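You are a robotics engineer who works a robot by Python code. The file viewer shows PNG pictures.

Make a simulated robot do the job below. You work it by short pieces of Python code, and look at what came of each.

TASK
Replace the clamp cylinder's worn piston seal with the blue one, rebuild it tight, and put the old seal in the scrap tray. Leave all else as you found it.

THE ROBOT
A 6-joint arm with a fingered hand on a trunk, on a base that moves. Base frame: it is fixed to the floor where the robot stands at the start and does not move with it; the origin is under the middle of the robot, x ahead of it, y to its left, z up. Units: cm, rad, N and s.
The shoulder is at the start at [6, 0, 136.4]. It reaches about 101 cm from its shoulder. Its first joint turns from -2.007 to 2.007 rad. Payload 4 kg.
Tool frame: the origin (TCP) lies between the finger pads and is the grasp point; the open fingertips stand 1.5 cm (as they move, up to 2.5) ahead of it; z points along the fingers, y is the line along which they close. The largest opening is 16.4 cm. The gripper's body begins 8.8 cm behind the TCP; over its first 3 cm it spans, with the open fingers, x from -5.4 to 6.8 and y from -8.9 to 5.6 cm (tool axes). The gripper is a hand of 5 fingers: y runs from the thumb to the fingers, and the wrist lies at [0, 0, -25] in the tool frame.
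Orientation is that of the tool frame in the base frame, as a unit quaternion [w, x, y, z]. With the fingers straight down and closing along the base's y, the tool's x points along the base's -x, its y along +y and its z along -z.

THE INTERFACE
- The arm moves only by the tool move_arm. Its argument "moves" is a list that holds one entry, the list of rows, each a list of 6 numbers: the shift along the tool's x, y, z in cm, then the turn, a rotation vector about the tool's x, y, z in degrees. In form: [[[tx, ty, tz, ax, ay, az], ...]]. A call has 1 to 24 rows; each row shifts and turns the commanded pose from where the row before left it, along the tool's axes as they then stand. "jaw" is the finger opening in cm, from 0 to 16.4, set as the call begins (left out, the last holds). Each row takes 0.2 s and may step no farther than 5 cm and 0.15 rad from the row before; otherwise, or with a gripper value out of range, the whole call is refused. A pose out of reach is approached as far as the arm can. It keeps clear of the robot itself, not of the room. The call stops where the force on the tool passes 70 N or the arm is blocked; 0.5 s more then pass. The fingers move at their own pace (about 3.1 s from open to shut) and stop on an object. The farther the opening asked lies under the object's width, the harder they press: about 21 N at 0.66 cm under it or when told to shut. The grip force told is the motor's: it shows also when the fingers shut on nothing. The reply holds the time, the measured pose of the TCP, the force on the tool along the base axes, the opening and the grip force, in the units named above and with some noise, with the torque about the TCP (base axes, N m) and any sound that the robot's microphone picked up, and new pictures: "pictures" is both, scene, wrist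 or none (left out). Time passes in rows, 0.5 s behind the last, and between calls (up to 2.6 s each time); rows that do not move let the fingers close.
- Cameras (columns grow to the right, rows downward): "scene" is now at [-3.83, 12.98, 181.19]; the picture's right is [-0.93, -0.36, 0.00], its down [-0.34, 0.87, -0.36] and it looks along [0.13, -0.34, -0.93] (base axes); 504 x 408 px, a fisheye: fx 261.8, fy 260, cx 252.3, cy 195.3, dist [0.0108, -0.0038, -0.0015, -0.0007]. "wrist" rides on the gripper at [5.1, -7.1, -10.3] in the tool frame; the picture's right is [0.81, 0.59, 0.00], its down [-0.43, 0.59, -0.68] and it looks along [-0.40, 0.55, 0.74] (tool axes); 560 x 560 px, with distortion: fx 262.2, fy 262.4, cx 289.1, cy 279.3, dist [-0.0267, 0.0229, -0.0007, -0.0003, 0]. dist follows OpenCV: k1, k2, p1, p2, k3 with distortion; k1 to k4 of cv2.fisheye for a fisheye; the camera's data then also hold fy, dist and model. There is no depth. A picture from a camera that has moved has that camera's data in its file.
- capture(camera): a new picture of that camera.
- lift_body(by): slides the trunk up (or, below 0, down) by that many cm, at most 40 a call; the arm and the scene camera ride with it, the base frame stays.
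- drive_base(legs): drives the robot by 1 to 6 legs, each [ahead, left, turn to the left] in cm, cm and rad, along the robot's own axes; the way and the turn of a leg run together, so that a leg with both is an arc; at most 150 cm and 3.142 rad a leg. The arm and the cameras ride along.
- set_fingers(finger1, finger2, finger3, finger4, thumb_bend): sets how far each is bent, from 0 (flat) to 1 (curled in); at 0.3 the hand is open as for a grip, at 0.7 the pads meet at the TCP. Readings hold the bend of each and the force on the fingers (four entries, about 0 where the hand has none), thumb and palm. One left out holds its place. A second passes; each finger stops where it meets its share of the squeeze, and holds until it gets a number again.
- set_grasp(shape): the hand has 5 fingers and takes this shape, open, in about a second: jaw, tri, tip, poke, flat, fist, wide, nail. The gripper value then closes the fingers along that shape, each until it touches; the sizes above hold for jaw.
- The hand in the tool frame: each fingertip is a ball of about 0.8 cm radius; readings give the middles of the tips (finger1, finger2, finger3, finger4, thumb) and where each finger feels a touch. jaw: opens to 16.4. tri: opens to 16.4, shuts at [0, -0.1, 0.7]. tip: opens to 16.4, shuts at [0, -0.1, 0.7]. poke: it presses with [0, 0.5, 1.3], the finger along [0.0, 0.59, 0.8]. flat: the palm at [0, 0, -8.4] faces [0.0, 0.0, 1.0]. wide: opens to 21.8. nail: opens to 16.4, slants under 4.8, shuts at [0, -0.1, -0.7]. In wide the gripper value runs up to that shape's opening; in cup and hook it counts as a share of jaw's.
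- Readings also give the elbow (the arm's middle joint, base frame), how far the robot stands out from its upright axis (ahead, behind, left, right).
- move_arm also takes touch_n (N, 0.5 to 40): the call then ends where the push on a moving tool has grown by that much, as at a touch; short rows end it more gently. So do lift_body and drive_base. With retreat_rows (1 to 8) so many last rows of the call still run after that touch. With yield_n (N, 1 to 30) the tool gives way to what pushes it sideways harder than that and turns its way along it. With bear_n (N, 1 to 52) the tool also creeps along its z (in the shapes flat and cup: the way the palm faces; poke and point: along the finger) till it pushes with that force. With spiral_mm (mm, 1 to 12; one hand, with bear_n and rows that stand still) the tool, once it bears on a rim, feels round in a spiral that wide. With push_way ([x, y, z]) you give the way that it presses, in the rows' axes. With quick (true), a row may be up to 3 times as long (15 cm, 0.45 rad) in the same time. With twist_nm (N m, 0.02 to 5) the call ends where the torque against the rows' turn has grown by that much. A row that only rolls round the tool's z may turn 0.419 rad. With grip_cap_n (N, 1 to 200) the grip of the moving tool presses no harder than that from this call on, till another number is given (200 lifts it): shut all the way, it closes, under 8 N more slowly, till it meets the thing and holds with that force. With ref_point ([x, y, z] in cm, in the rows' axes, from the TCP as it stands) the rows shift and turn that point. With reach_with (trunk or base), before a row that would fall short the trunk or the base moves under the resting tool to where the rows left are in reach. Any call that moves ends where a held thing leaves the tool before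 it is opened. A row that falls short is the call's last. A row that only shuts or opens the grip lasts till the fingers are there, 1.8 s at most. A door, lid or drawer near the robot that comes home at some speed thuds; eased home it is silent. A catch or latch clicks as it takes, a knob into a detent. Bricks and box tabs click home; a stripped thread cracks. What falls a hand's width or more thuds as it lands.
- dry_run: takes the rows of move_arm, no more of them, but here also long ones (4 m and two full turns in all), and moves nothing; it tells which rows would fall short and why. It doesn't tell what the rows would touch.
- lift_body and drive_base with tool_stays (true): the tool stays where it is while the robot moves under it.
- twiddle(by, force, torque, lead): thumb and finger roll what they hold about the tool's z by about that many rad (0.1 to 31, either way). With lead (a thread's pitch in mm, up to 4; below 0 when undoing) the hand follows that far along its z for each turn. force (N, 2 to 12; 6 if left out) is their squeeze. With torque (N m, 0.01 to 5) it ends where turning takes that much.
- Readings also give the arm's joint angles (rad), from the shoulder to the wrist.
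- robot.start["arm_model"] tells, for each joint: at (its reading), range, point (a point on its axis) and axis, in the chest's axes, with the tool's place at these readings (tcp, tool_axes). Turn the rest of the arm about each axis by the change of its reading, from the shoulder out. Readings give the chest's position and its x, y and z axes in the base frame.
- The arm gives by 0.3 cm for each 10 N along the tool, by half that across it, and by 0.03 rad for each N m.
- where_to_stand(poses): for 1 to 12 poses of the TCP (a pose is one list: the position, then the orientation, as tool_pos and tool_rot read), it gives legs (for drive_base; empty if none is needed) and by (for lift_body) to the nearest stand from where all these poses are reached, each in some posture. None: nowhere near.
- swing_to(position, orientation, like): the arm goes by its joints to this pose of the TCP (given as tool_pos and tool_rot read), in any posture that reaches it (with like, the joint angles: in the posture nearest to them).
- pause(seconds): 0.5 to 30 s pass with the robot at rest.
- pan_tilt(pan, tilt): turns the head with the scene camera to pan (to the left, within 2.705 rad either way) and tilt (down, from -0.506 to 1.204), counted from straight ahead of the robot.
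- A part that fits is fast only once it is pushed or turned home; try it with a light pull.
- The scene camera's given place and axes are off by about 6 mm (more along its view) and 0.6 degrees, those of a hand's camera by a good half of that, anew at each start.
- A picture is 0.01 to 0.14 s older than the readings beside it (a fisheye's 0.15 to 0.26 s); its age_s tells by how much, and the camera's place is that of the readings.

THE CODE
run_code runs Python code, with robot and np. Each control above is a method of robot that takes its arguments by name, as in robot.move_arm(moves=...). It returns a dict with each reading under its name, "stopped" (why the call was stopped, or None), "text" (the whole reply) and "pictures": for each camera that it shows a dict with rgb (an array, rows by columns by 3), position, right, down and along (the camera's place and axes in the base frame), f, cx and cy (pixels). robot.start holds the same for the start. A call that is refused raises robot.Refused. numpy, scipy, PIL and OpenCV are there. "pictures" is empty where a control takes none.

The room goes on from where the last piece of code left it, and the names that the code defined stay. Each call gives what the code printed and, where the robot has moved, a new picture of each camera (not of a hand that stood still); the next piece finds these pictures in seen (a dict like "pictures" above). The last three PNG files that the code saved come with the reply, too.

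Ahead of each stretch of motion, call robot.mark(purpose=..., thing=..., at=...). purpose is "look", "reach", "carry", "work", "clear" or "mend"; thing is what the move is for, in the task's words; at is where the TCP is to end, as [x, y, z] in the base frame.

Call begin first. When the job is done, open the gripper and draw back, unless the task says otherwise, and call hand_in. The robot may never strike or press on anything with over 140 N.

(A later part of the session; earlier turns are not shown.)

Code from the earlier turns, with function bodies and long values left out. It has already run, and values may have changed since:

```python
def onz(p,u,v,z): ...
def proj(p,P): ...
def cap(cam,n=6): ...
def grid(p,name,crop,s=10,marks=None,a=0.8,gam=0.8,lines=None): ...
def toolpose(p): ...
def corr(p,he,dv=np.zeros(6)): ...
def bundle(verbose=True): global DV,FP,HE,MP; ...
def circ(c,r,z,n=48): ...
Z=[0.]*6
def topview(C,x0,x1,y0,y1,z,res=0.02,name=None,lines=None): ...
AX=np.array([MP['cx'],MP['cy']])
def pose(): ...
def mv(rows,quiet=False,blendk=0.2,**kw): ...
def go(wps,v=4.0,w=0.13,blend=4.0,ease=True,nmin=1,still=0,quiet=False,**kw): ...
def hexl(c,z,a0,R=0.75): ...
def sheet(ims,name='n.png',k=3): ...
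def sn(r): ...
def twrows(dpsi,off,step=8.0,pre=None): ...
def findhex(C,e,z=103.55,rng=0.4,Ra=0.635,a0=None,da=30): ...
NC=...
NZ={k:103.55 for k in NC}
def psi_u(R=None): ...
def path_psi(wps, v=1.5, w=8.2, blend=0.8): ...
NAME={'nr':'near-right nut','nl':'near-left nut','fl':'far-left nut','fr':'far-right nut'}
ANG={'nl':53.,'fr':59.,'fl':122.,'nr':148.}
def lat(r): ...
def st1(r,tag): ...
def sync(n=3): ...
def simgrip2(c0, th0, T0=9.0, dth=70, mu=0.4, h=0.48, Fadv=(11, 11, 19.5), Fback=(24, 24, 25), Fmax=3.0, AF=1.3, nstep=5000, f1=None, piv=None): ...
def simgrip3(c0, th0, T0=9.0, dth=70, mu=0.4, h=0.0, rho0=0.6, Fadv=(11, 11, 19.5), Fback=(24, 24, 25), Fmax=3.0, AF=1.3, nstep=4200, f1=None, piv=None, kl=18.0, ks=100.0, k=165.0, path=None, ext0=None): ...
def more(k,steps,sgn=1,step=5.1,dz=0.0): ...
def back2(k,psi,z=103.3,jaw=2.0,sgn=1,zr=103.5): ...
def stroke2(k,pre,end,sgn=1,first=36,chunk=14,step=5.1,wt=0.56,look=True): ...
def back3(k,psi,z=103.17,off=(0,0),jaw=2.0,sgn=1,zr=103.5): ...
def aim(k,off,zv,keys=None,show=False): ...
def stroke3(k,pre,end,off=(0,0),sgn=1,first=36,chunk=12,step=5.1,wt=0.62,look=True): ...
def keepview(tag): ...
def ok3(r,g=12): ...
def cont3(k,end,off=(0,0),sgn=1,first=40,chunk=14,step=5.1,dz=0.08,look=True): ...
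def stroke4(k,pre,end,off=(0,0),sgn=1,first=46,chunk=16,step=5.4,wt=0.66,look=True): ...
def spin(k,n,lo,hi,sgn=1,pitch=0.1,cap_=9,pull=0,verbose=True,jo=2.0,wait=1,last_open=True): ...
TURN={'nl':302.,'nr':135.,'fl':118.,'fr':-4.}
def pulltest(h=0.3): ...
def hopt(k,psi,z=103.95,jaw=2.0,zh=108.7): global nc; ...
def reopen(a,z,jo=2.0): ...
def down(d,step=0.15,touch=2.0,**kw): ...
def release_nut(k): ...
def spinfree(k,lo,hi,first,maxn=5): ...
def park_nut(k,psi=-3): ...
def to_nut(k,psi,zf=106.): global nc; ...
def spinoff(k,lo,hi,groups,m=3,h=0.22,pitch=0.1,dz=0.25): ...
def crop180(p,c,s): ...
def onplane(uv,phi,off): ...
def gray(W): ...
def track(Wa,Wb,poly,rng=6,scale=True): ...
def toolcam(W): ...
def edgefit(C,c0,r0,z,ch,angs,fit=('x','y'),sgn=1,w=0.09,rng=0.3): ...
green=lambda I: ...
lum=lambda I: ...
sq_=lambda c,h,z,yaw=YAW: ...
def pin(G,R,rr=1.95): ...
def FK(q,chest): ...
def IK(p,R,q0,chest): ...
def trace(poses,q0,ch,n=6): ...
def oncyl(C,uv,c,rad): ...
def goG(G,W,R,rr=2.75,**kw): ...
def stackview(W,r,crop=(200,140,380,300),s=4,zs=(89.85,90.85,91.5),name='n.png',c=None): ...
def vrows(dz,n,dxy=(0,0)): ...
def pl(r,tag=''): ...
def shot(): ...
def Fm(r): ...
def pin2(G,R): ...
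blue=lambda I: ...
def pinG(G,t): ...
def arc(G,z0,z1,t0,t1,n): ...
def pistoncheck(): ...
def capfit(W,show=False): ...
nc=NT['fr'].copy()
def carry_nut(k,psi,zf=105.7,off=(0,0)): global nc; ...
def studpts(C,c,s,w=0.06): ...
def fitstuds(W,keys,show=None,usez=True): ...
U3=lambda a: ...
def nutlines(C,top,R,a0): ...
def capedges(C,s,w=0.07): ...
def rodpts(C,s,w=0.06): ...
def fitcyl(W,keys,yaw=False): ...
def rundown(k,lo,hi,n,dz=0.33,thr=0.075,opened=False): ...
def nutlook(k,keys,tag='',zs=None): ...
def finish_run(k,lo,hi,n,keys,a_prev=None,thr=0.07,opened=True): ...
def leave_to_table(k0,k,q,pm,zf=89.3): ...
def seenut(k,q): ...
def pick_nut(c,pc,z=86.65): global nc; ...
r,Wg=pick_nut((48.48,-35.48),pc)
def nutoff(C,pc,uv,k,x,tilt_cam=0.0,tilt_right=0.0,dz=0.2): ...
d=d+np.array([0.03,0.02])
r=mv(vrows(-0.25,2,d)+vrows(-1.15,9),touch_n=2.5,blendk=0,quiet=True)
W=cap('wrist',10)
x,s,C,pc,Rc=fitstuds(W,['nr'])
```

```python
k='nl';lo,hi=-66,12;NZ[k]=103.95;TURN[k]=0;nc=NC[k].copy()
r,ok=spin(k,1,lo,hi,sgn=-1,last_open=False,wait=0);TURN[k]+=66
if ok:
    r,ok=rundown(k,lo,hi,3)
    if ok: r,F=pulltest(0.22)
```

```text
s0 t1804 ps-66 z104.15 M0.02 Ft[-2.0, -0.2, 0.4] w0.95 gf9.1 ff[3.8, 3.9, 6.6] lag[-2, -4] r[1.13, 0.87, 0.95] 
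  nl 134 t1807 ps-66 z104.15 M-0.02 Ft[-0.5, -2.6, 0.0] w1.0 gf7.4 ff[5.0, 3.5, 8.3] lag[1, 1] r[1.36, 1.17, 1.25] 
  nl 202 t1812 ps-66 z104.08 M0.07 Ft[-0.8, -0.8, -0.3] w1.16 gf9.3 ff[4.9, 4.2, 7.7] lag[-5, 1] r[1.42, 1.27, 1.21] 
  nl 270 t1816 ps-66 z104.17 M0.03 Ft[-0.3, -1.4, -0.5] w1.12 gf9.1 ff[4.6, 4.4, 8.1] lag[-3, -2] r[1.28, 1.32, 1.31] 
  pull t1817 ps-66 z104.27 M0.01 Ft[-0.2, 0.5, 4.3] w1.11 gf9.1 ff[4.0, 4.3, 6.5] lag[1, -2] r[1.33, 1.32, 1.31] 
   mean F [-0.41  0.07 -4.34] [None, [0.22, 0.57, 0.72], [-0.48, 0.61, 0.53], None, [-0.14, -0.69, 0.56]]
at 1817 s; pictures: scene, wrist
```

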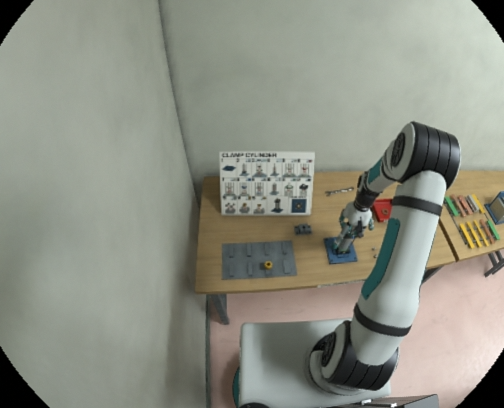

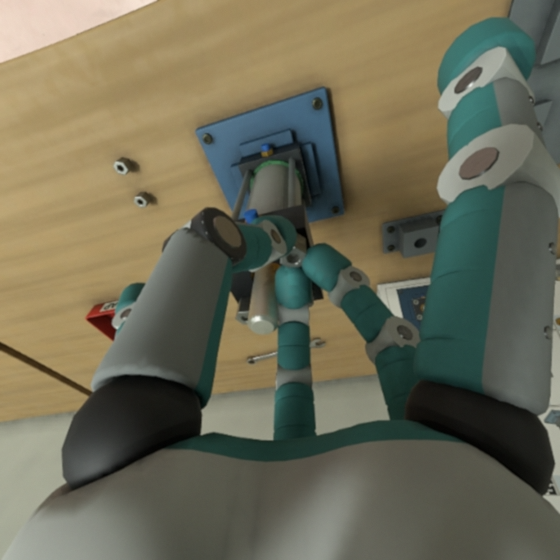

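```python
def rundown(k,lo,hi,n,dz=0.33,thr=0.075,opened=False):
    for i in range(n):
        NZ[k]=max(103.95-TURN[k]/3600,103.55)
        if not(opened and i==0): reopen(hi,NZ[k]+dz)
        r,ok=spin(k,1,lo,hi,sgn=-1,last_open=False,verbose=False);TURN[k]+=68*(hi-lo)/78
        st1(r,'%s %.0f'%(k,TURN[k]))
        if not ok or (r['moment'][2]>thr-0.025 and sum(lat(r))<-15) or r['moment'][2]>thr+0.02: return r,False
    return r,True
r,ok=rundown('nl',-66,12,18)
```

```text
nl 338 t1821 ps-66 z104.28 M0.04 Ft[1.0, 0.4, -0.5] w1.09 gf6.4 ff[3.1, 3.7, 4.9] lag[-2, 4] r[1.35, 1.26, 1.25] 
  nl 406 t1826 ps-66 z104.27 M-0.01 Ft[-0.7, 0.4, -0.2] w0.8 gf6.6 ff[4.6, 3.8, 7.0] lag[2, 2] r[1.34, 1.24, 1.13] 
  nl 474 t1831 ps-66 z104.04 M0.03 Ft[0.4, -0.1, 0.3] w1.0 gf6.0 ff[5.4, 4.6, 7.3] lag[-4, -2] r[1.3, 1.33, 1.17] 
  nl 542 t1835 ps-66 z104.05 M0.01 Ft[-0.2, -0.6, -0.2] w1.22 gf9.2 ff[4.9, 5.1, 7.1] lag[-2, -1] r[1.27, 1.3, 1.32] 
  nl 610 t1840 ps-66 z103.95 M0.01 Ft[2.7, 0.3, -0.4] w1.03 gf6.6 ff[4.3, 5.7, 6.8] lag[-5, -4] r[1.23, 1.24, 1.18] 
  nl 678 t1844 ps-66 z104.02 M0.02 Ft[2.6, 0.2, 1.4] w1.22 gf8.9 ff[4.1, 5.5, 6.5] lag[-9, -5] r[1.18, 1.31, 1.2] 
  nl 746 t1848 ps-66 z104.20 M0.03 Ft[1.7, 1.0, 0.1] w1.08 gf8.9 ff[5.6, 4.9, 7.8] lag[-2, 0] r[1.36, 1.2, 1.31] 
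  nl 814 t1854 ps-66 z104.20 M0.03 Ft[-0.3, 1.2, 1.7] w0.71 gf8.4 ff[6.5, 5.3, 8.0] lag[2, 1] r[1.33, 1.26, 1.2] 
  nl 882 t1858 ps-66 z103.96 M0.04 Ft[1.5, -0.6, -0.9] w1.06 gf9.2 ff[4.8, 5.2, 6.8] lag[0, 3] r[1.37, 1.39, 1.22] 
  nl 950 t1863 ps-66 z103.93 M0.01 Ft[1.4, -1.0, 0.1] w0.92 gf9.0 ff[5.6, 5.5, 8.9] lag[-5, -1] r[1.22, 1.27, 1.19] 
  nl 1018 t1868 ps-66 z103.93 M0.06 Ft[-0.3, 1.2, 0.4] w1.04 gf5.9 ff[2.8, 4.9, 6.2] lag[0, -5] r[1.44, 1.22, 1.3] 
  nl 1086 t1872 ps-66 z103.78 M0.04 Ft[-0.1, -1.3, -1.0] w1.18 gf9.5 ff[4.5, 4.0, 7.6] lag[-5, -6] r[1.46, 1.16, 1.25] 
  nl 1154 t1876 ps-66 z103.92 M0.04 Ft[-1.3, -1.0, -0.2] w1.14 gf8.9 ff[4.8, 3.9, 9.1] lag[-4, -8] r[1.45, 1.27, 1.23] 
  nl 1222 t1881 ps-66 z103.93 M0.08 Ft[3.7, 0.3, 0.2] w1.05 gf6.9 ff[5.3, 5.5, 7.5] lag[-15, -9] r[1.25, 1.48, 1.09]
at 1881 s; pictures: scene, wrist
```

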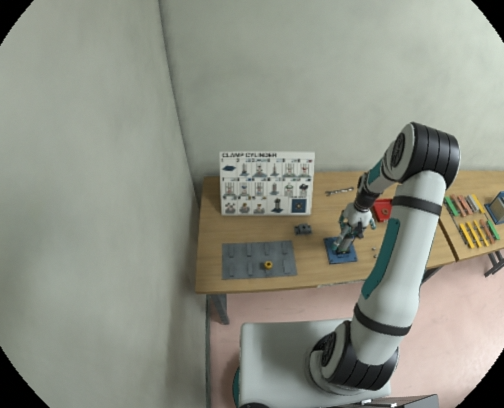

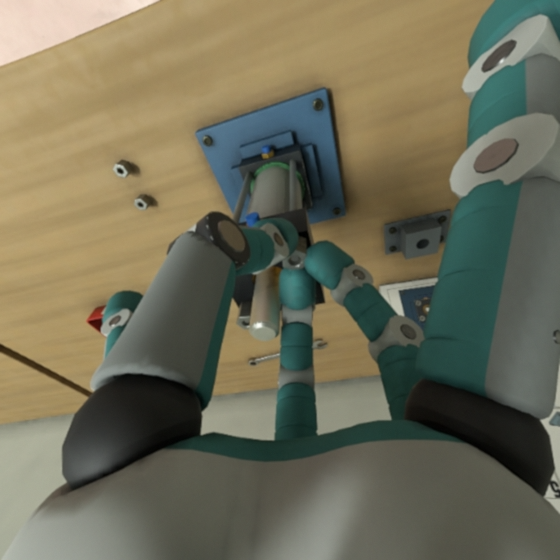

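```python
def leave_to_table(k0,k,q,pm,zf=88.6):
    p,R=pose();p0=psi_u()
    robot.mark(purpose='clear',thing=NAME[k0],at=[float(p[0]),float(p[1]),108.7])
    r=mv([[0,0,0,0,0,-3],[0,0,0,0,0,-5]],jaw=2.1,quiet=True,blendk=0)
    Wl=cap('wrist',6)
    robot.mark(purpose='reach',thing=NAME[k],at=[float(q[0]),float(q[1]),86.65])
    d=-3-pm
    r=go(path_psi([(*NC[k0],109.2,pm),((p[0]+q[0])/2,-30.5,109.5,pm+0.55*d),(*q,101,-3),(*q,zf,-3)]),v=3.0,w=0.14,blend=1.0,quiet=True,still=1);st1(r,'over '+k);return r,Wl
r,Wl=leave_to_table('nl','fl',(56.35,-35.45),-36)
c,a,pc=seenut('fl',(56.37,-35.43))
Cl=corr(Wl,HE);sc,cc,aa=findhex(Cl,NC['nl'],103.6,rng=0.4,Ra=0.65);print(sc,cc-NC['nl'],aa)
grid(Cl,'b.png',(270,225,320,280),9,gam=0.6,lines=nutlines(Cl,np.r_[cc,103.6],np.eye(3),aa));
```

```text
over fl t1886 ps-3 z88.52 M0.01 Ft[0.1, 0.7, 0.4] w2.1 gf0.1 ff[0.0, 0.1, 0.0] lag[0, 1] r[1.84, 1.93, 1.83] 
fl 12.0 [ 56.31 -35.51] 18 tcp [ 56.18 -35.28  88.56]
27.735980257359873 [-0.1   0.04] 52
at 1886 s; pictures: scene, wrist, a.png, b.png
```

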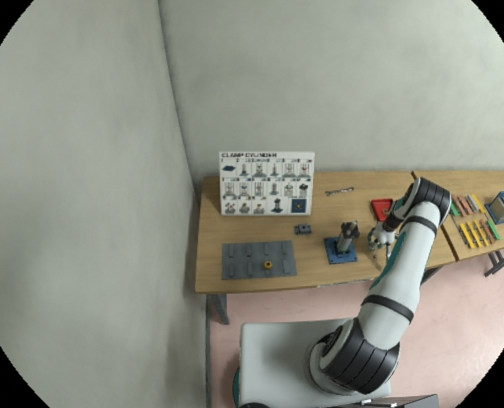

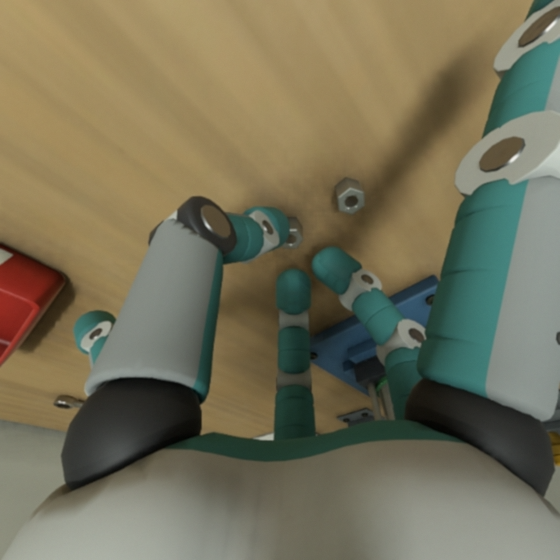

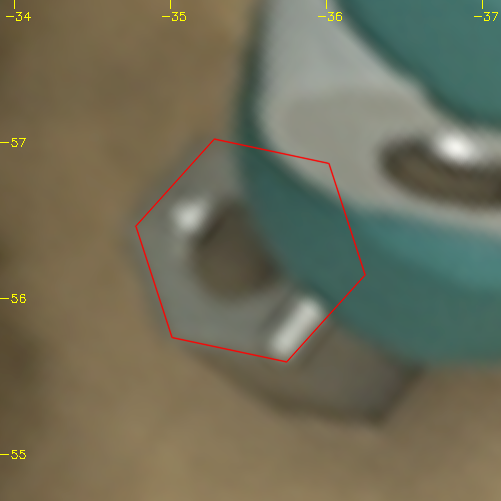

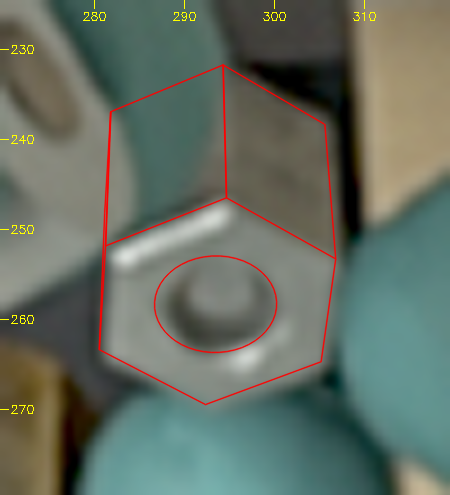

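```python
ANG['nl']=52
r,Wg=pick_nut((56.31,-35.43),pc)
if r['grip_width']>0.6 and min(r['finger forces'][i] for i in(1,2,4))>1.5:
    r=carry_nut('fl',-77,off=(0.0,0.0),zf=105.8);print(r['touch'])
W=cap('wrist',10);C=corr(W,HE);pc,Rc=toolpose(W)
for kk in('nl','fr'):
    sc,cc,aa=findhex(C,NC[kk],103.6,rng=0.4,Ra=0.65);print(kk,round(sc),(cc-NC[kk]).round(2),aa)
x,s,C,pc,Rc=fitstuds(W,['nr']);print(x.round(2),s,pc.round(2))
sheet([grid(Wg,None,(270,228,315,280),14,gam=0.6),grid(C,None,(270,228,315,280),14,gam=0.6)],'a.png',2)
grid(C,'b.png',(170,140,350,310),7,lines=[proj(C,circ(NC[k],0.245,103.45)) for k in NC]+[proj(C,sq_(AX,3.0,102.2))]);
```

```text
grip t1890 ps-3 z86.61 M0.01 Ft[0.0, 0.5, 0.2] w1.05 gf9.0 ff[5.3, 4.8, 7.6] lag[2, 0] r[1.35, 1.19, 1.18] 
[None, [0.61, 0.64, 0.6], [-0.33, 0.56, 0.59], None, [0.23, -0.79, 0.61]]
  over fl t1894 ps-77 z105.57 M-0.04 Ft[0.3, -0.4, -0.1] w1.0 gf9.3 ff[7.1, 2.8, 8.4] lag[2, -5] r[1.35, 1.21, 0.99] 
[None, [0.6, 0.61, 0.64], [-0.24, 0.45, 0.67], None, [0.16, -0.65, 0.54]]
nl 28 [0.04 0.08] 48
fr 5 [-0.4  0.4] 48
[ 0.06 -0.03 -0.2 ] 0.4191875219616413 [ 59.02 -17.08 105.59]
at 1894 s; pictures: scene, wrist, a.png, b.png
```

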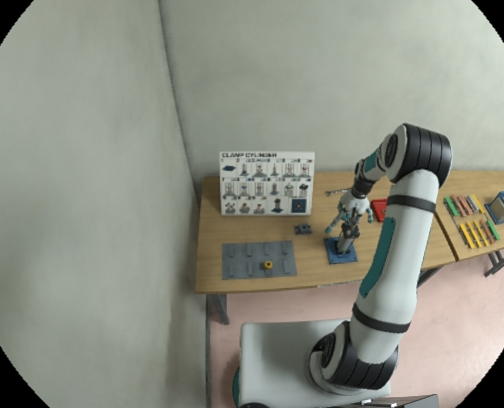

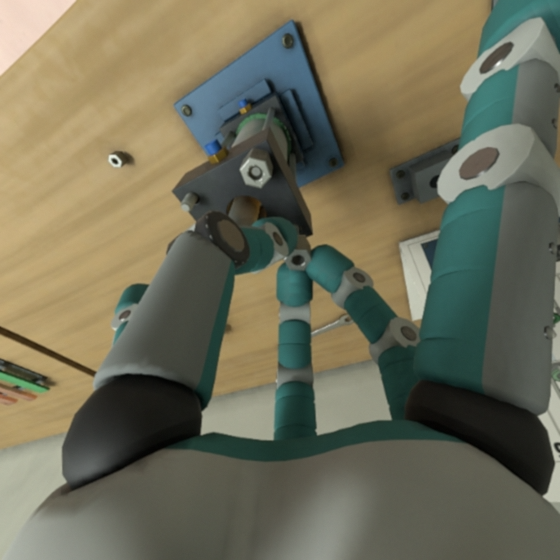

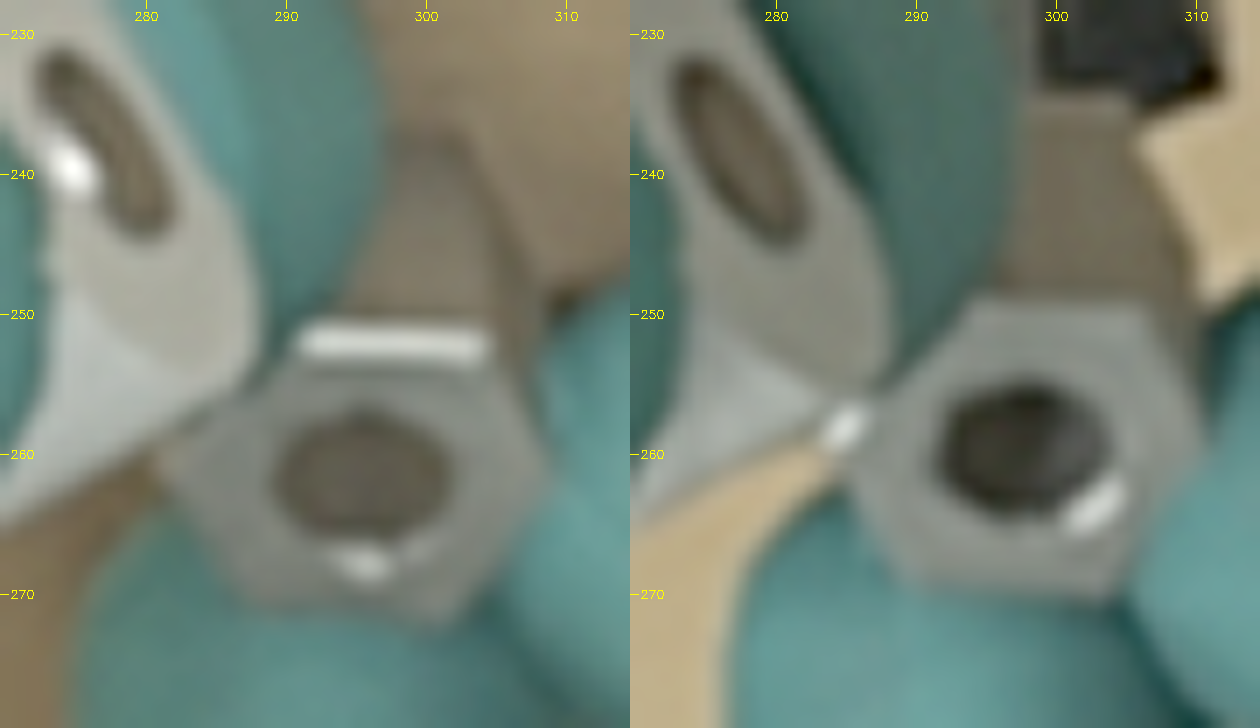

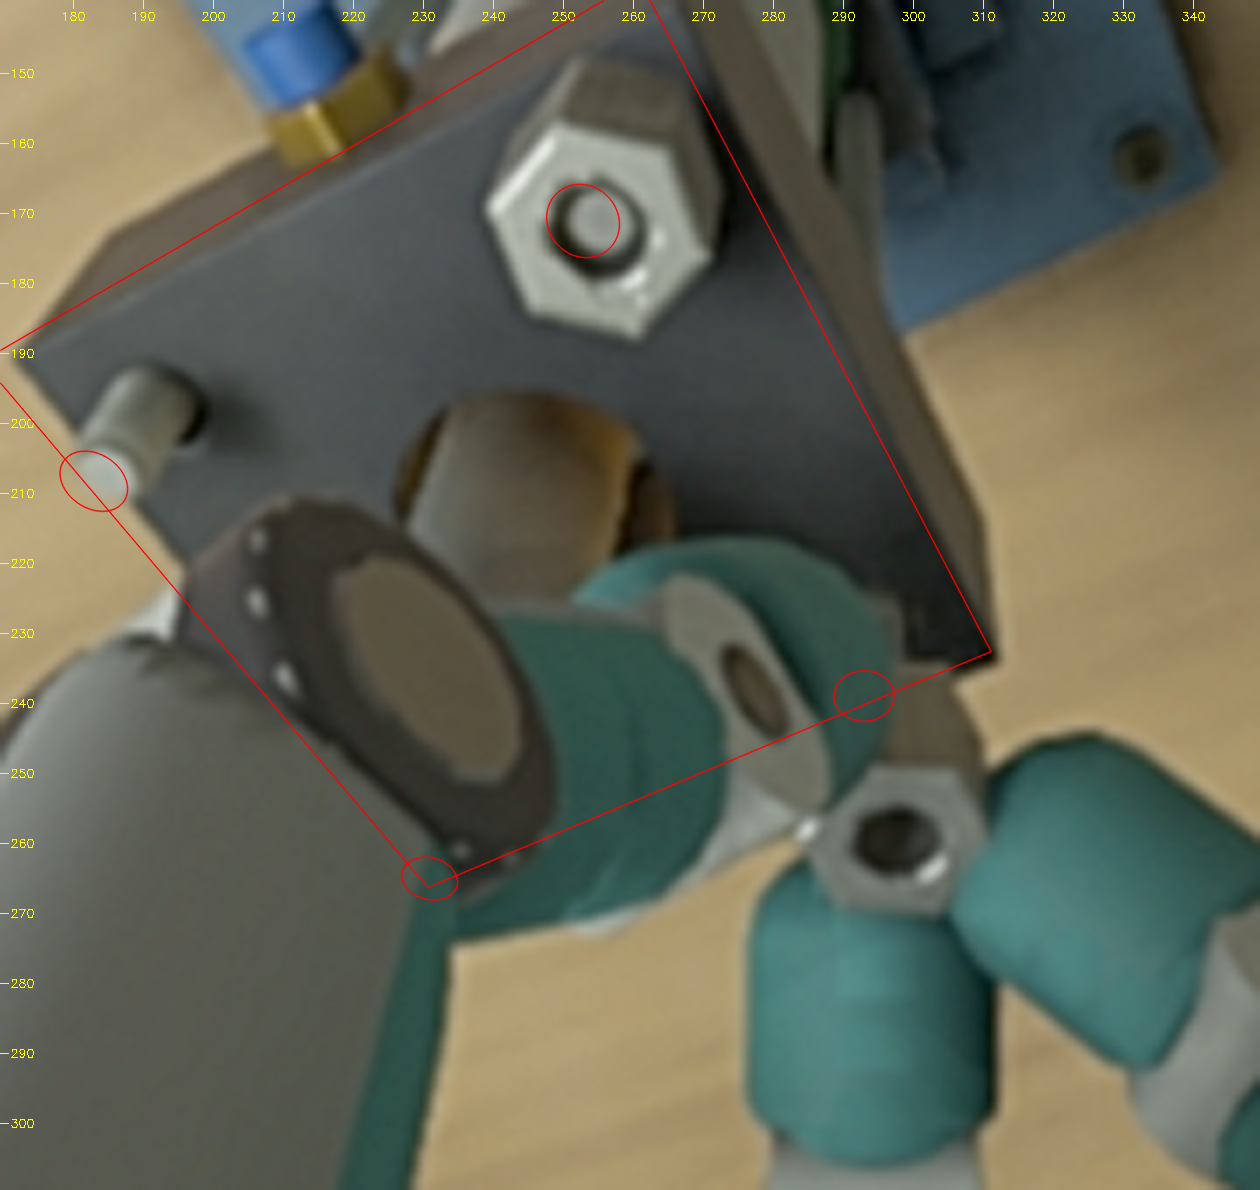

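```python
ANG['nl']=50
d=nutoff(C,pc,(297.6,259.8),'fl',np.array([0.05,0.06,0]),0.03,0.03,dz=0.17)
r=mv(vrows(-0.3,2,d)+vrows(-1.15,9),touch_n=2.5,blendk=0,quiet=True);st1(r,'down');print(r['touch'])
W=cap('wrist',10);C=corr(W,HE);pc,Rc=toolpose(W)
sc,cc,aa=findhex(C,NC['nl'],103.6,rng=0.4,Ra=0.65);x=cc-NC['nl'];print(x.round(2),pc.round(2))
sheet([grid(C,None,(270,228,315,280),14,gam=0.6),grid(C,None,(270,228,315,280),14,gam=0.6,lines=nutlines(C,np.r_[NC['fl']+x[:2],pc[2]-0.2],np.eye(3),0))],'a.png',2)
```

```text
top rel [0.02 0.21] bottom [ 59.02 -16.84] shift [ 0.02 -0.2 ]
  down t1896 ps-77 z104.40 M0.00 Ft[0.1, -0.2, -0.9] w0.97 gf8.9 ff[6.7, 2.5, 8.6] lag[2, -5] r[1.35, 1.26, 0.99] 
[None, [0.61, 0.64, 0.53], [-0.3, 0.49, 0.74], None, [0.19, -0.56, 0.6]]
[0.04 0.06] [ 59.16 -17.23 104.31]
at 1896 s; pictures: scene, wrist, a.png
```

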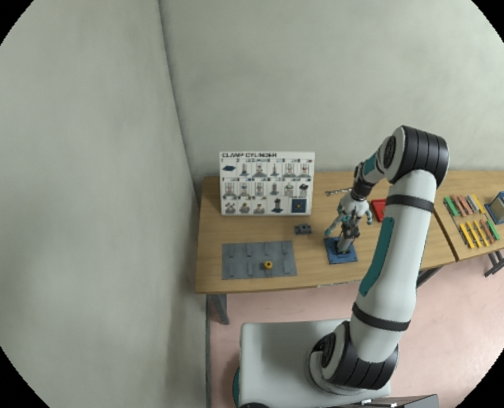

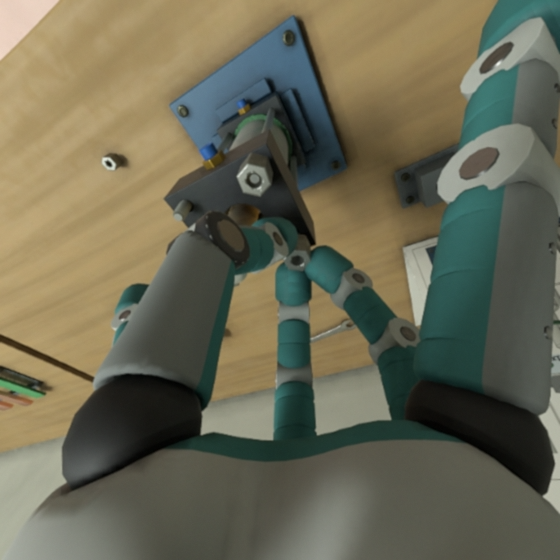

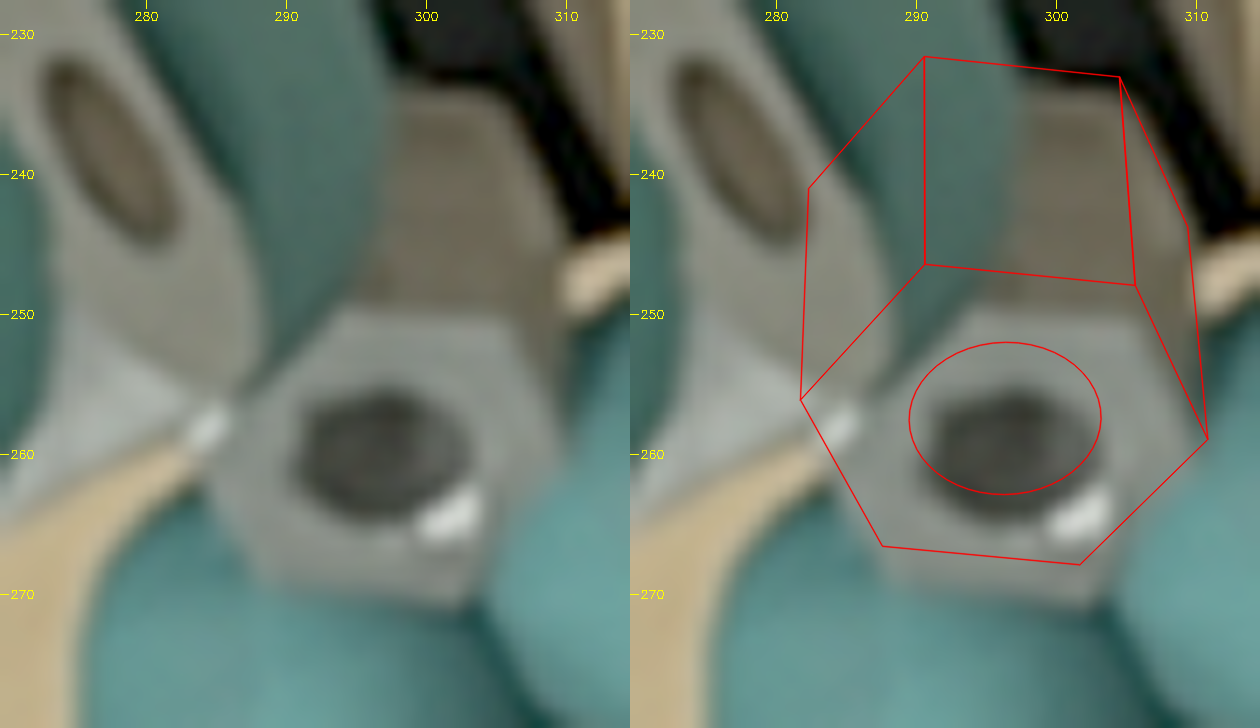

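```python
k='fl';lo,hi=-153,-77;NZ[k]=103.95;TURN[k]=0;nc=NC[k].copy()
r=mv(vrows(-0.27,3),touch_n=2.5,blendk=0,quiet=True);st1(r,'seat')
off=(Rc.T@np.array([0.0,0.18,0]))[:2]
robot.mark(purpose='work',thing=NAME[k]+' (run down)',at=[float(nc[0]),float(nc[1]),104.1])
r=mv(twrows(lo-psi_u(),off,8.4,pre=[0,0,0.02]),quiet=True,blendk=0);st1(r,'s0');TURN[k]+=66
if not r['stopped']:
    r,ok=rundown(k,lo,hi,3)
    if ok: r,F=pulltest(0.22)
```

```text
seat t1898 ps-77 z104.05 M0.01 Ft[-0.3, -1.4, -0.1] w1.02 gf8.9 ff[6.7, 1.7, 9.0] lag[2, 1] r[1.35, 1.17, 1.23] stopped in row 3: the force on the tool changed by as much as was asked; the commanded pose now lies on the row's line, as far along as the tool got
  s0 t1900 ps-153 z104.10 M0.01 Ft[-1.7, -0.1, 0.2] w0.95 gf8.7 ff[6.7, 1.8, 9.0] lag[2, 0] r[1.35, 1.17, 1.23] 
  fl 132 t1904 ps-153 z104.30 M0.00 Ft[-2.4, -1.1, 1.2] w1.03 gf9.0 ff[5.0, 4.8, 8.0] lag[0, 2] r[1.34, 1.22, 1.18] 
  fl 199 t1909 ps-153 z104.24 M0.03 Ft[-0.5, 0.8, -0.1] w1.19 gf7.8 ff[3.6, 4.4, 5.6] lag[-6, 3] r[1.3, 1.36, 1.34] 
  fl 265 t1914 ps-153 z104.20 M-0.03 Ft[0.8, -1.2, 0.5] w0.92 gf8.9 ff[4.3, 5.8, 8.8] lag[-3, -2] r[1.28, 1.32, 1.23] 
  pull t1915 ps-153 z104.48 M0.01 Ft[0.0, -0.2, 1.5] w0.9 gf8.6 ff[3.4, 5.8, 7.4] lag[2, 0] r[1.21, 1.32, 1.23] 
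   mean F [-0.78  0.21 -2.27] [None, [0.21, 0.61, 0.58], [-0.48, 0.62, 0.74], None, [-0.11, -0.67, 0.67]]
at 1915 s; pictures: scene, wrist
```

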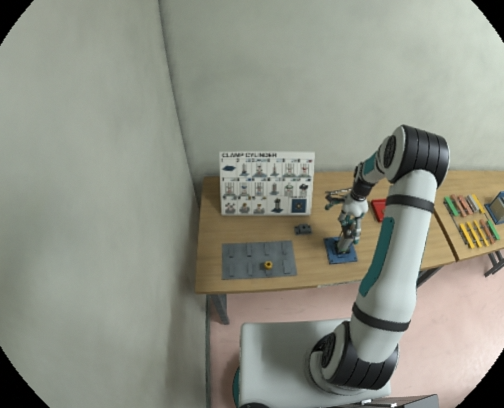

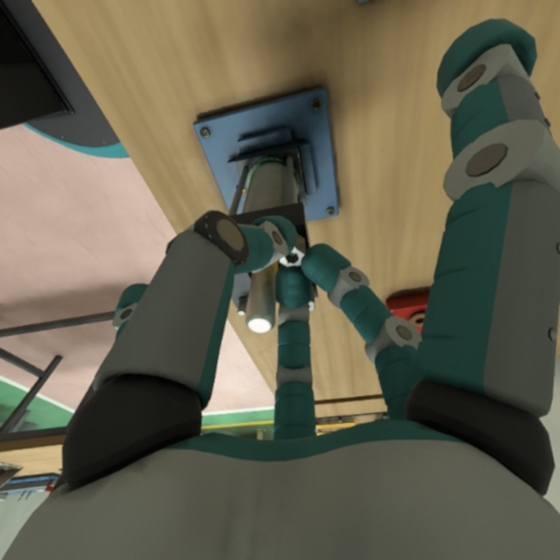

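```python
r,ok=rundown('fl',-153,-77,18,dz=0.3)
```

```text
fl 331 t1920 ps-153 z104.33 M0.02 Ft[0.8, -1.1, 0.2] w1.08 gf6.0 ff[2.5, 3.2, 5.3] lag[0, -7] r[1.29, 1.29, 1.33] 
  fl 397 t1925 ps-153 z104.18 M-0.01 Ft[-1.6, -0.9, 0.4] w0.8 gf9.2 ff[5.4, 4.9, 9.7] lag[1, -1] r[1.22, 1.15, 1.33] 
  fl 464 t1929 ps-153 z104.07 M0.00 Ft[-1.7, -0.8, 0.1] w1.03 gf7.5 ff[5.6, 4.1, 8.1] lag[5, -1] r[1.23, 1.15, 1.19] 
  fl 530 t1934 ps-153 z104.18 M0.01 Ft[-0.0, 1.4, 0.8] w1.11 gf7.9 ff[5.0, 4.7, 7.2] lag[-4, -3] r[1.3, 1.42, 1.17] 
  fl 596 t1938 ps-153 z104.00 M-0.01 Ft[0.4, -1.0, 0.1] w0.95 gf9.4 ff[4.0, 5.2, 9.0] lag[0, 2] r[1.28, 1.44, 1.17] 
  fl 662 t1942 ps-153 z103.96 M0.00 Ft[0.8, -0.4, 0.5] w1.06 gf6.2 ff[4.1, 5.4, 6.4] lag[-3, -1] r[1.33, 1.34, 1.18] 
  fl 729 t1947 ps-153 z103.94 M0.00 Ft[-0.3, 0.5, -0.3] w1.0 gf6.2 ff[3.5, 4.8, 6.3] lag[-1, -3] r[1.22, 1.2, 1.38] 
  fl 795 t1952 ps-153 z104.08 M0.03 Ft[-1.3, 0.7, -0.2] w1.13 gf9.1 ff[4.6, 4.7, 7.2] lag[-1, -1] r[1.28, 1.35, 1.27] 
  fl 861 t1956 ps-153 z103.98 M0.02 Ft[-0.8, 1.4, -0.5] w1.19 gf9.2 ff[5.5, 4.5, 6.7] lag[-3, -1] r[1.32, 1.25, 1.17] 
  fl 927 t1960 ps-153 z103.94 M0.00 Ft[0.5, 1.4, 1.4] w1.09 gf7.1 ff[5.1, 6.0, 6.8] lag[-2, -1] r[1.26, 1.4, 1.15] 
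  fl 994 t1964 ps-153 z103.91 M0.03 Ft[2.3, 1.6, -1.0] w1.13 gf9.1 ff[4.0, 6.6, 7.0] lag[-9, -4] r[1.29, 1.24, 1.21] 
  fl 1060 t1969 ps-153 z103.96 M0.02 Ft[2.3, -0.8, 0.2] w0.86 gf6.6 ff[4.2, 5.3, 8.1] lag[-4, -4] r[1.23, 1.37, 1.19] 
  fl 1126 t1973 ps-153 z103.91 M-0.01 Ft[1.3, 0.6, 0.2] w0.84 gf7.3 ff[4.3, 7.7, 8.3] lag[-1, -5] r[1.26, 1.4, 1.05] 
  fl 1192 t1978 ps-153 z103.81 M0.03 Ft[2.5, -0.9, 0.7] w1.07 gf6.4 ff[2.8, 4.3, 5.9] lag[-3, -3] r[1.1, 1.3, 1.34] 
  fl 1259 t1982 ps-153 z103.93 M0.05 Ft[2.3, 1.3, -0.2] w0.86 gf8.8 ff[4.8, 8.2, 7.6] lag[-10, -10] r[1.26, 1.23, 1.25]
at 1982 s; pictures: scene, wrist
```

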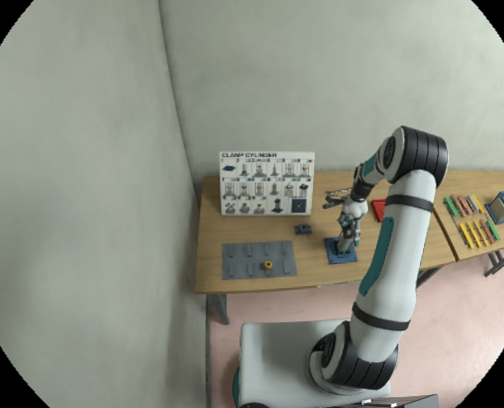

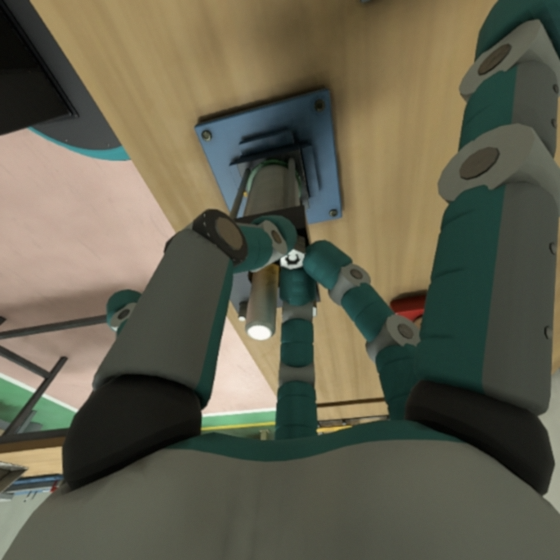

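```python
r,ok=rundown('fl',-153,-77,1,dz=0.3)
if r['moment'][2]<0.055 and sum(lat(r))>-16: r,ok=rundown('fl',-153,-77,1,dz=0.3)
r,Wl=leave_to_table('fl','nr',(52.48,-35.28),-120)
c,a,pc=seenut('nr',(52.5,-35.25))
Cl=corr(Wl,HE);sc,cc,aa=findhex(Cl,NC['fl'],103.6,rng=0.4,Ra=0.65);print(sc,cc-NC['fl'],aa)
grid(Cl,'b.png',(270,225,320,280),9,gam=0.6,lines=nutlines(Cl,np.r_[cc,103.6],np.eye(3),aa));
```

```text
fl 1325 t1987 ps-153 z103.76 M0.06 Ft[-3.4, -0.2, -1.1] w1.08 gf9.1 ff[4.6, 4.5, 8.5] lag[5, -4] r[1.38, 1.28, 1.15] 
  over nr t1993 ps-3 z88.52 M-0.01 Ft[-1.1, 0.6, 0.6] w2.1 gf0.1 ff[0.0, 0.0, 0.0] lag[2, 3] r[1.86, 1.78, 1.78] 
nr 13.1 [ 52.64 -35.43] 8 tcp [ 52.6  -35.2   88.52]
28.397160605128263 [-0.04 -0.08] 46
at 1993 s; pictures: scene, wrist, a.png, b.png
```

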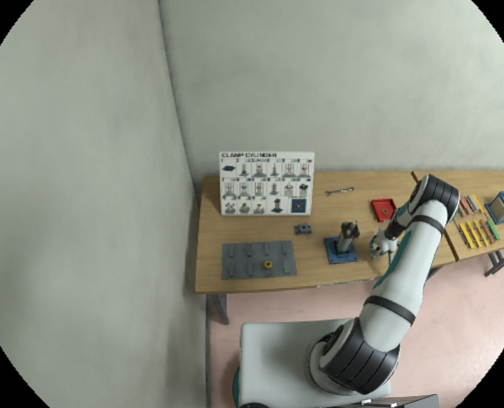

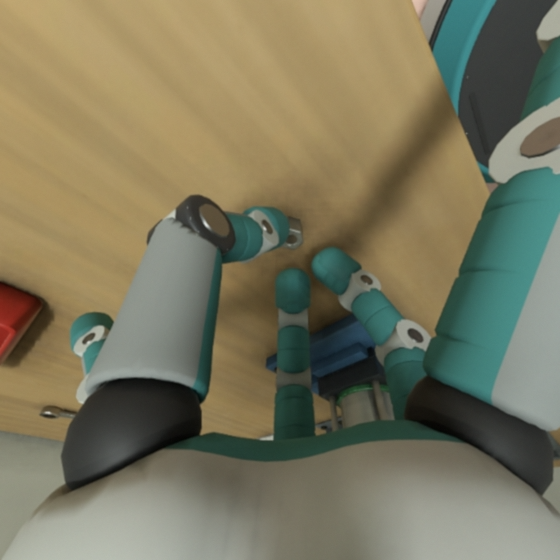

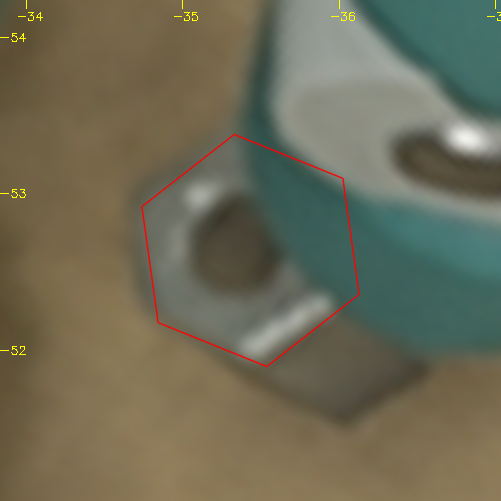

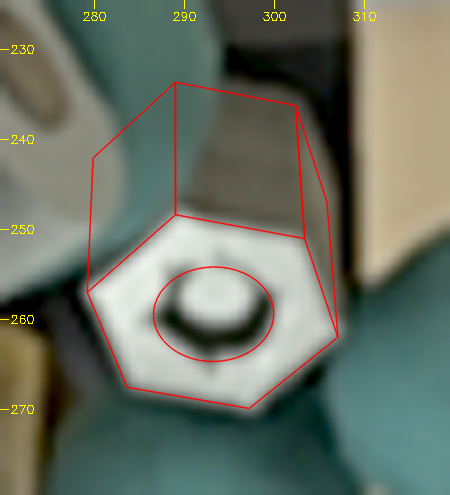

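```python
ANG['fl']=46
r,Wg=pick_nut((52.66,-35.33),pc)
if r['grip_width']>0.6 and min(r['finger forces'][i] for i in(1,2,4))>1.5:
    r=carry_nut('nr',-106,off=(0.1,0.0),zf=105.7);print(r['touch'])
W=cap('wrist',10);C=corr(W,HE);pc,Rc=toolpose(W)
for kk in('nl','fr','fl'):
    sc,cc,aa=findhex(C,NC[kk],103.6,rng=0.4,Ra=0.65);print(kk,round(sc),(cc-NC[kk]).round(2),aa)
print(pc.round(2))
sheet([grid(Wg,None,(270,228,315,280),14,gam=0.6),grid(C,None,(270,228,315,280),14,gam=0.6)],'a.png',2)
grid(C,'b.png',(240,160,440,340),6,lines=[proj(C,circ(NC[k],0.245,103.45)) for k in NC]+[proj(C,sq_(AX,3.0,102.2))]);
```

```text
grip t1996 ps-3 z86.67 M0.01 Ft[-0.3, -0.6, -0.1] w1.03 gf8.4 ff[5.0, 4.2, 7.3] lag[2, 3] r[1.32, 1.22, 1.28] 
[None, [0.47, 0.57, 0.74], [-0.24, 0.64, 0.62], None, [0.08, -0.74, 0.6]]
  over nr t2000 ps-106 z105.88 M0.01 Ft[-0.1, 0.4, 0.9] w1.03 gf8.9 ff[5.6, 4.0, 7.5] lag[2, 3] r[1.32, 1.22, 1.28] 
[None, [0.57, 0.58, 0.55], [-0.15, 0.65, 0.55], None, [0.06, -0.76, 0.61]]
nl 28 [-0.12  0.06] 52
fr 12 [ 0.36 -0.04] 48
fl 27 [-0.1   0.04] 46
[ 54.8  -21.7  105.71]
at 2000 s; pictures: scene, wrist, a.png, b.png
```

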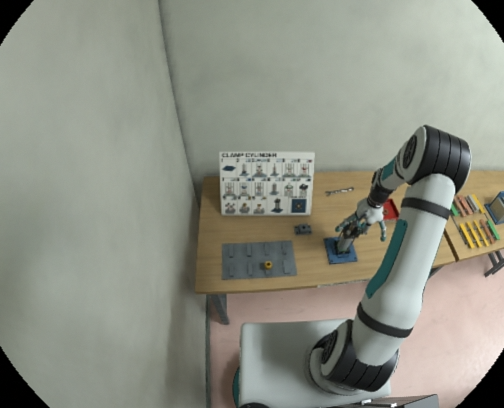

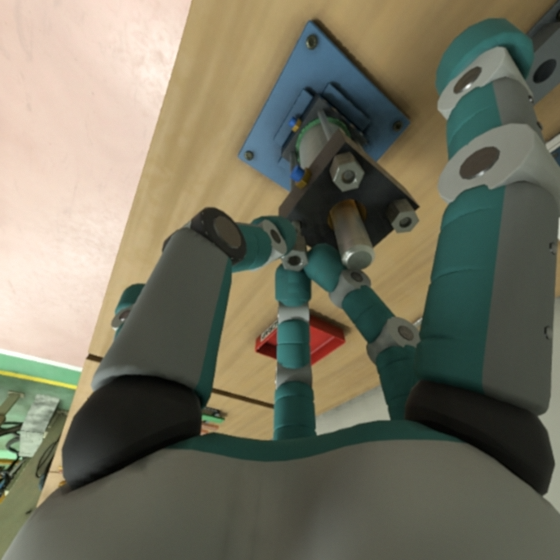

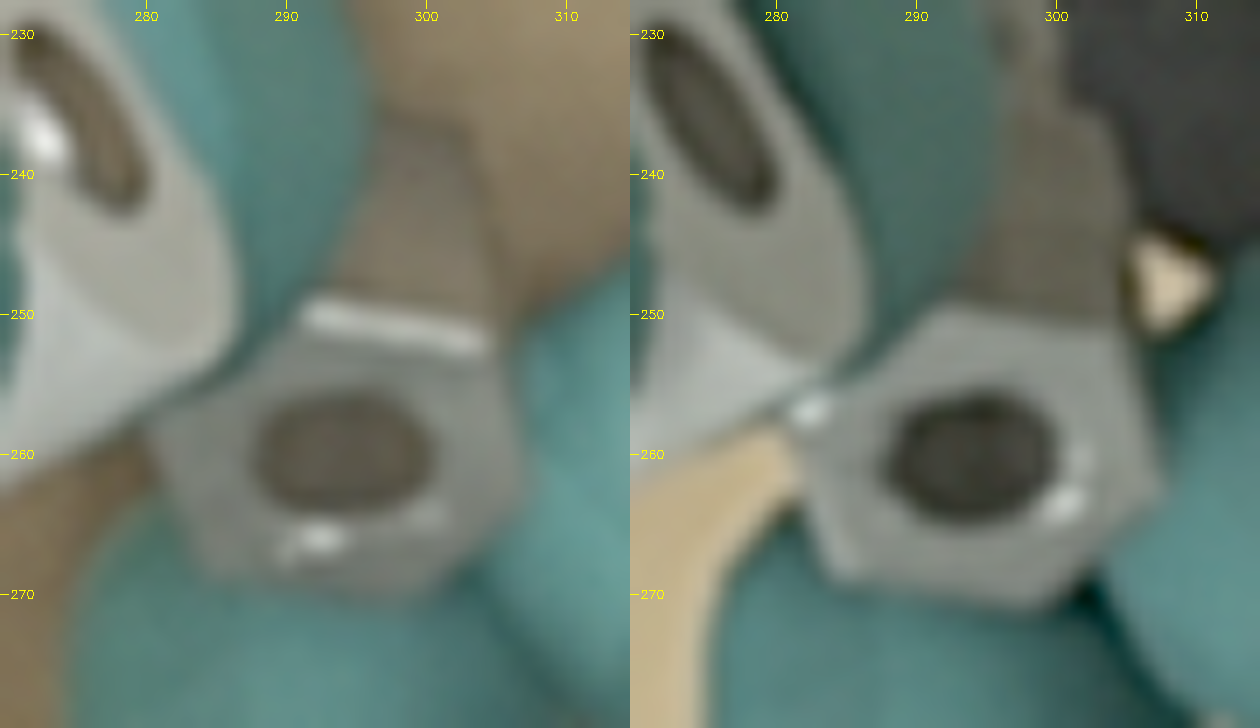

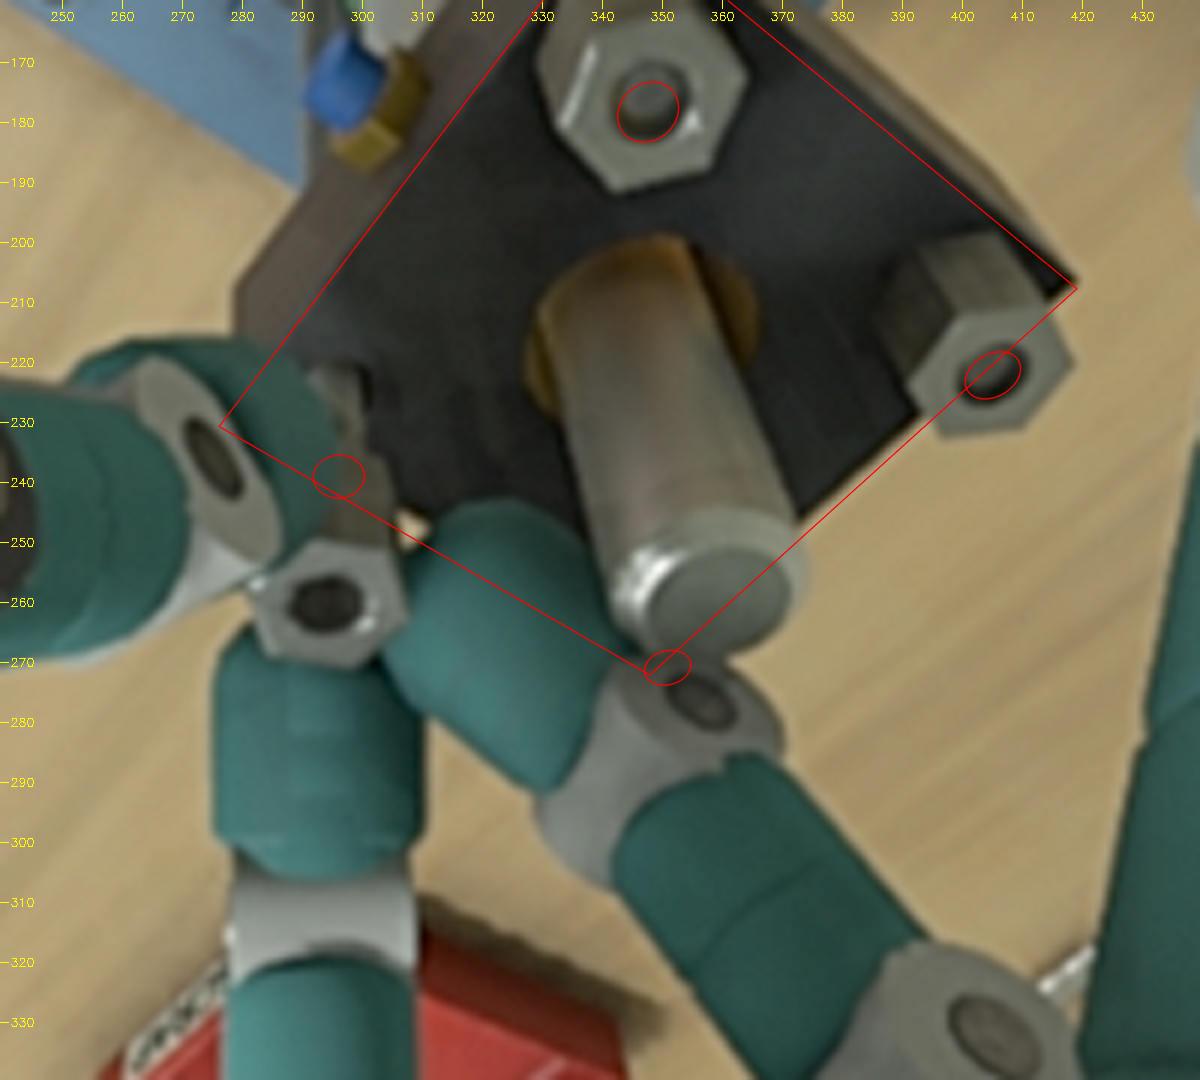

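```python
d=nutoff(C,pc,(294.0,260.2),'nr',np.array([-0.1,0.06,0]),0.02,0.02,dz=0.2)
r=mv(vrows(-0.4,2,d)+vrows(-1.2,9),touch_n=2.5,blendk=0,quiet=True);st1(r,'down');print(r['touch'])
W=cap('wrist',10);C=corr(W,HE);pc,Rc=toolpose(W)
sc,cc,aa=findhex(C,NC['nl'],103.6,rng=0.4,Ra=0.65);x=cc-NC['nl'];print(x.round(2),pc.round(2))
sheet([grid(C,None,(270,228,315,280),14,gam=0.6),grid(C,None,(270,228,315,280),14,gam=0.6,lines=nutlines(C,np.r_[NC['nr']+x[:2],pc[2]-0.2],np.eye(3),20))],'a.png',2)
```

```text
top rel [0.   0.02] bottom [ 54.8  -21.65] shift [0.07 0.05]
  down t2003 ps-106 z104.15 M-0.03 Ft[-1.6, -1.0, -0.7] w1.03 gf8.9 ff[5.5, 4.0, 8.1] lag[0, 3] r[1.34, 1.22, 1.28] 
[None, [0.53, 0.48, 0.64], [-0.21, 0.61, 0.62], None, [0.11, -0.67, 0.6]]
[-0.02  0.04] [ 55.   -21.71 104.18]
at 2003 s; pictures: scene, wrist, a.png
```

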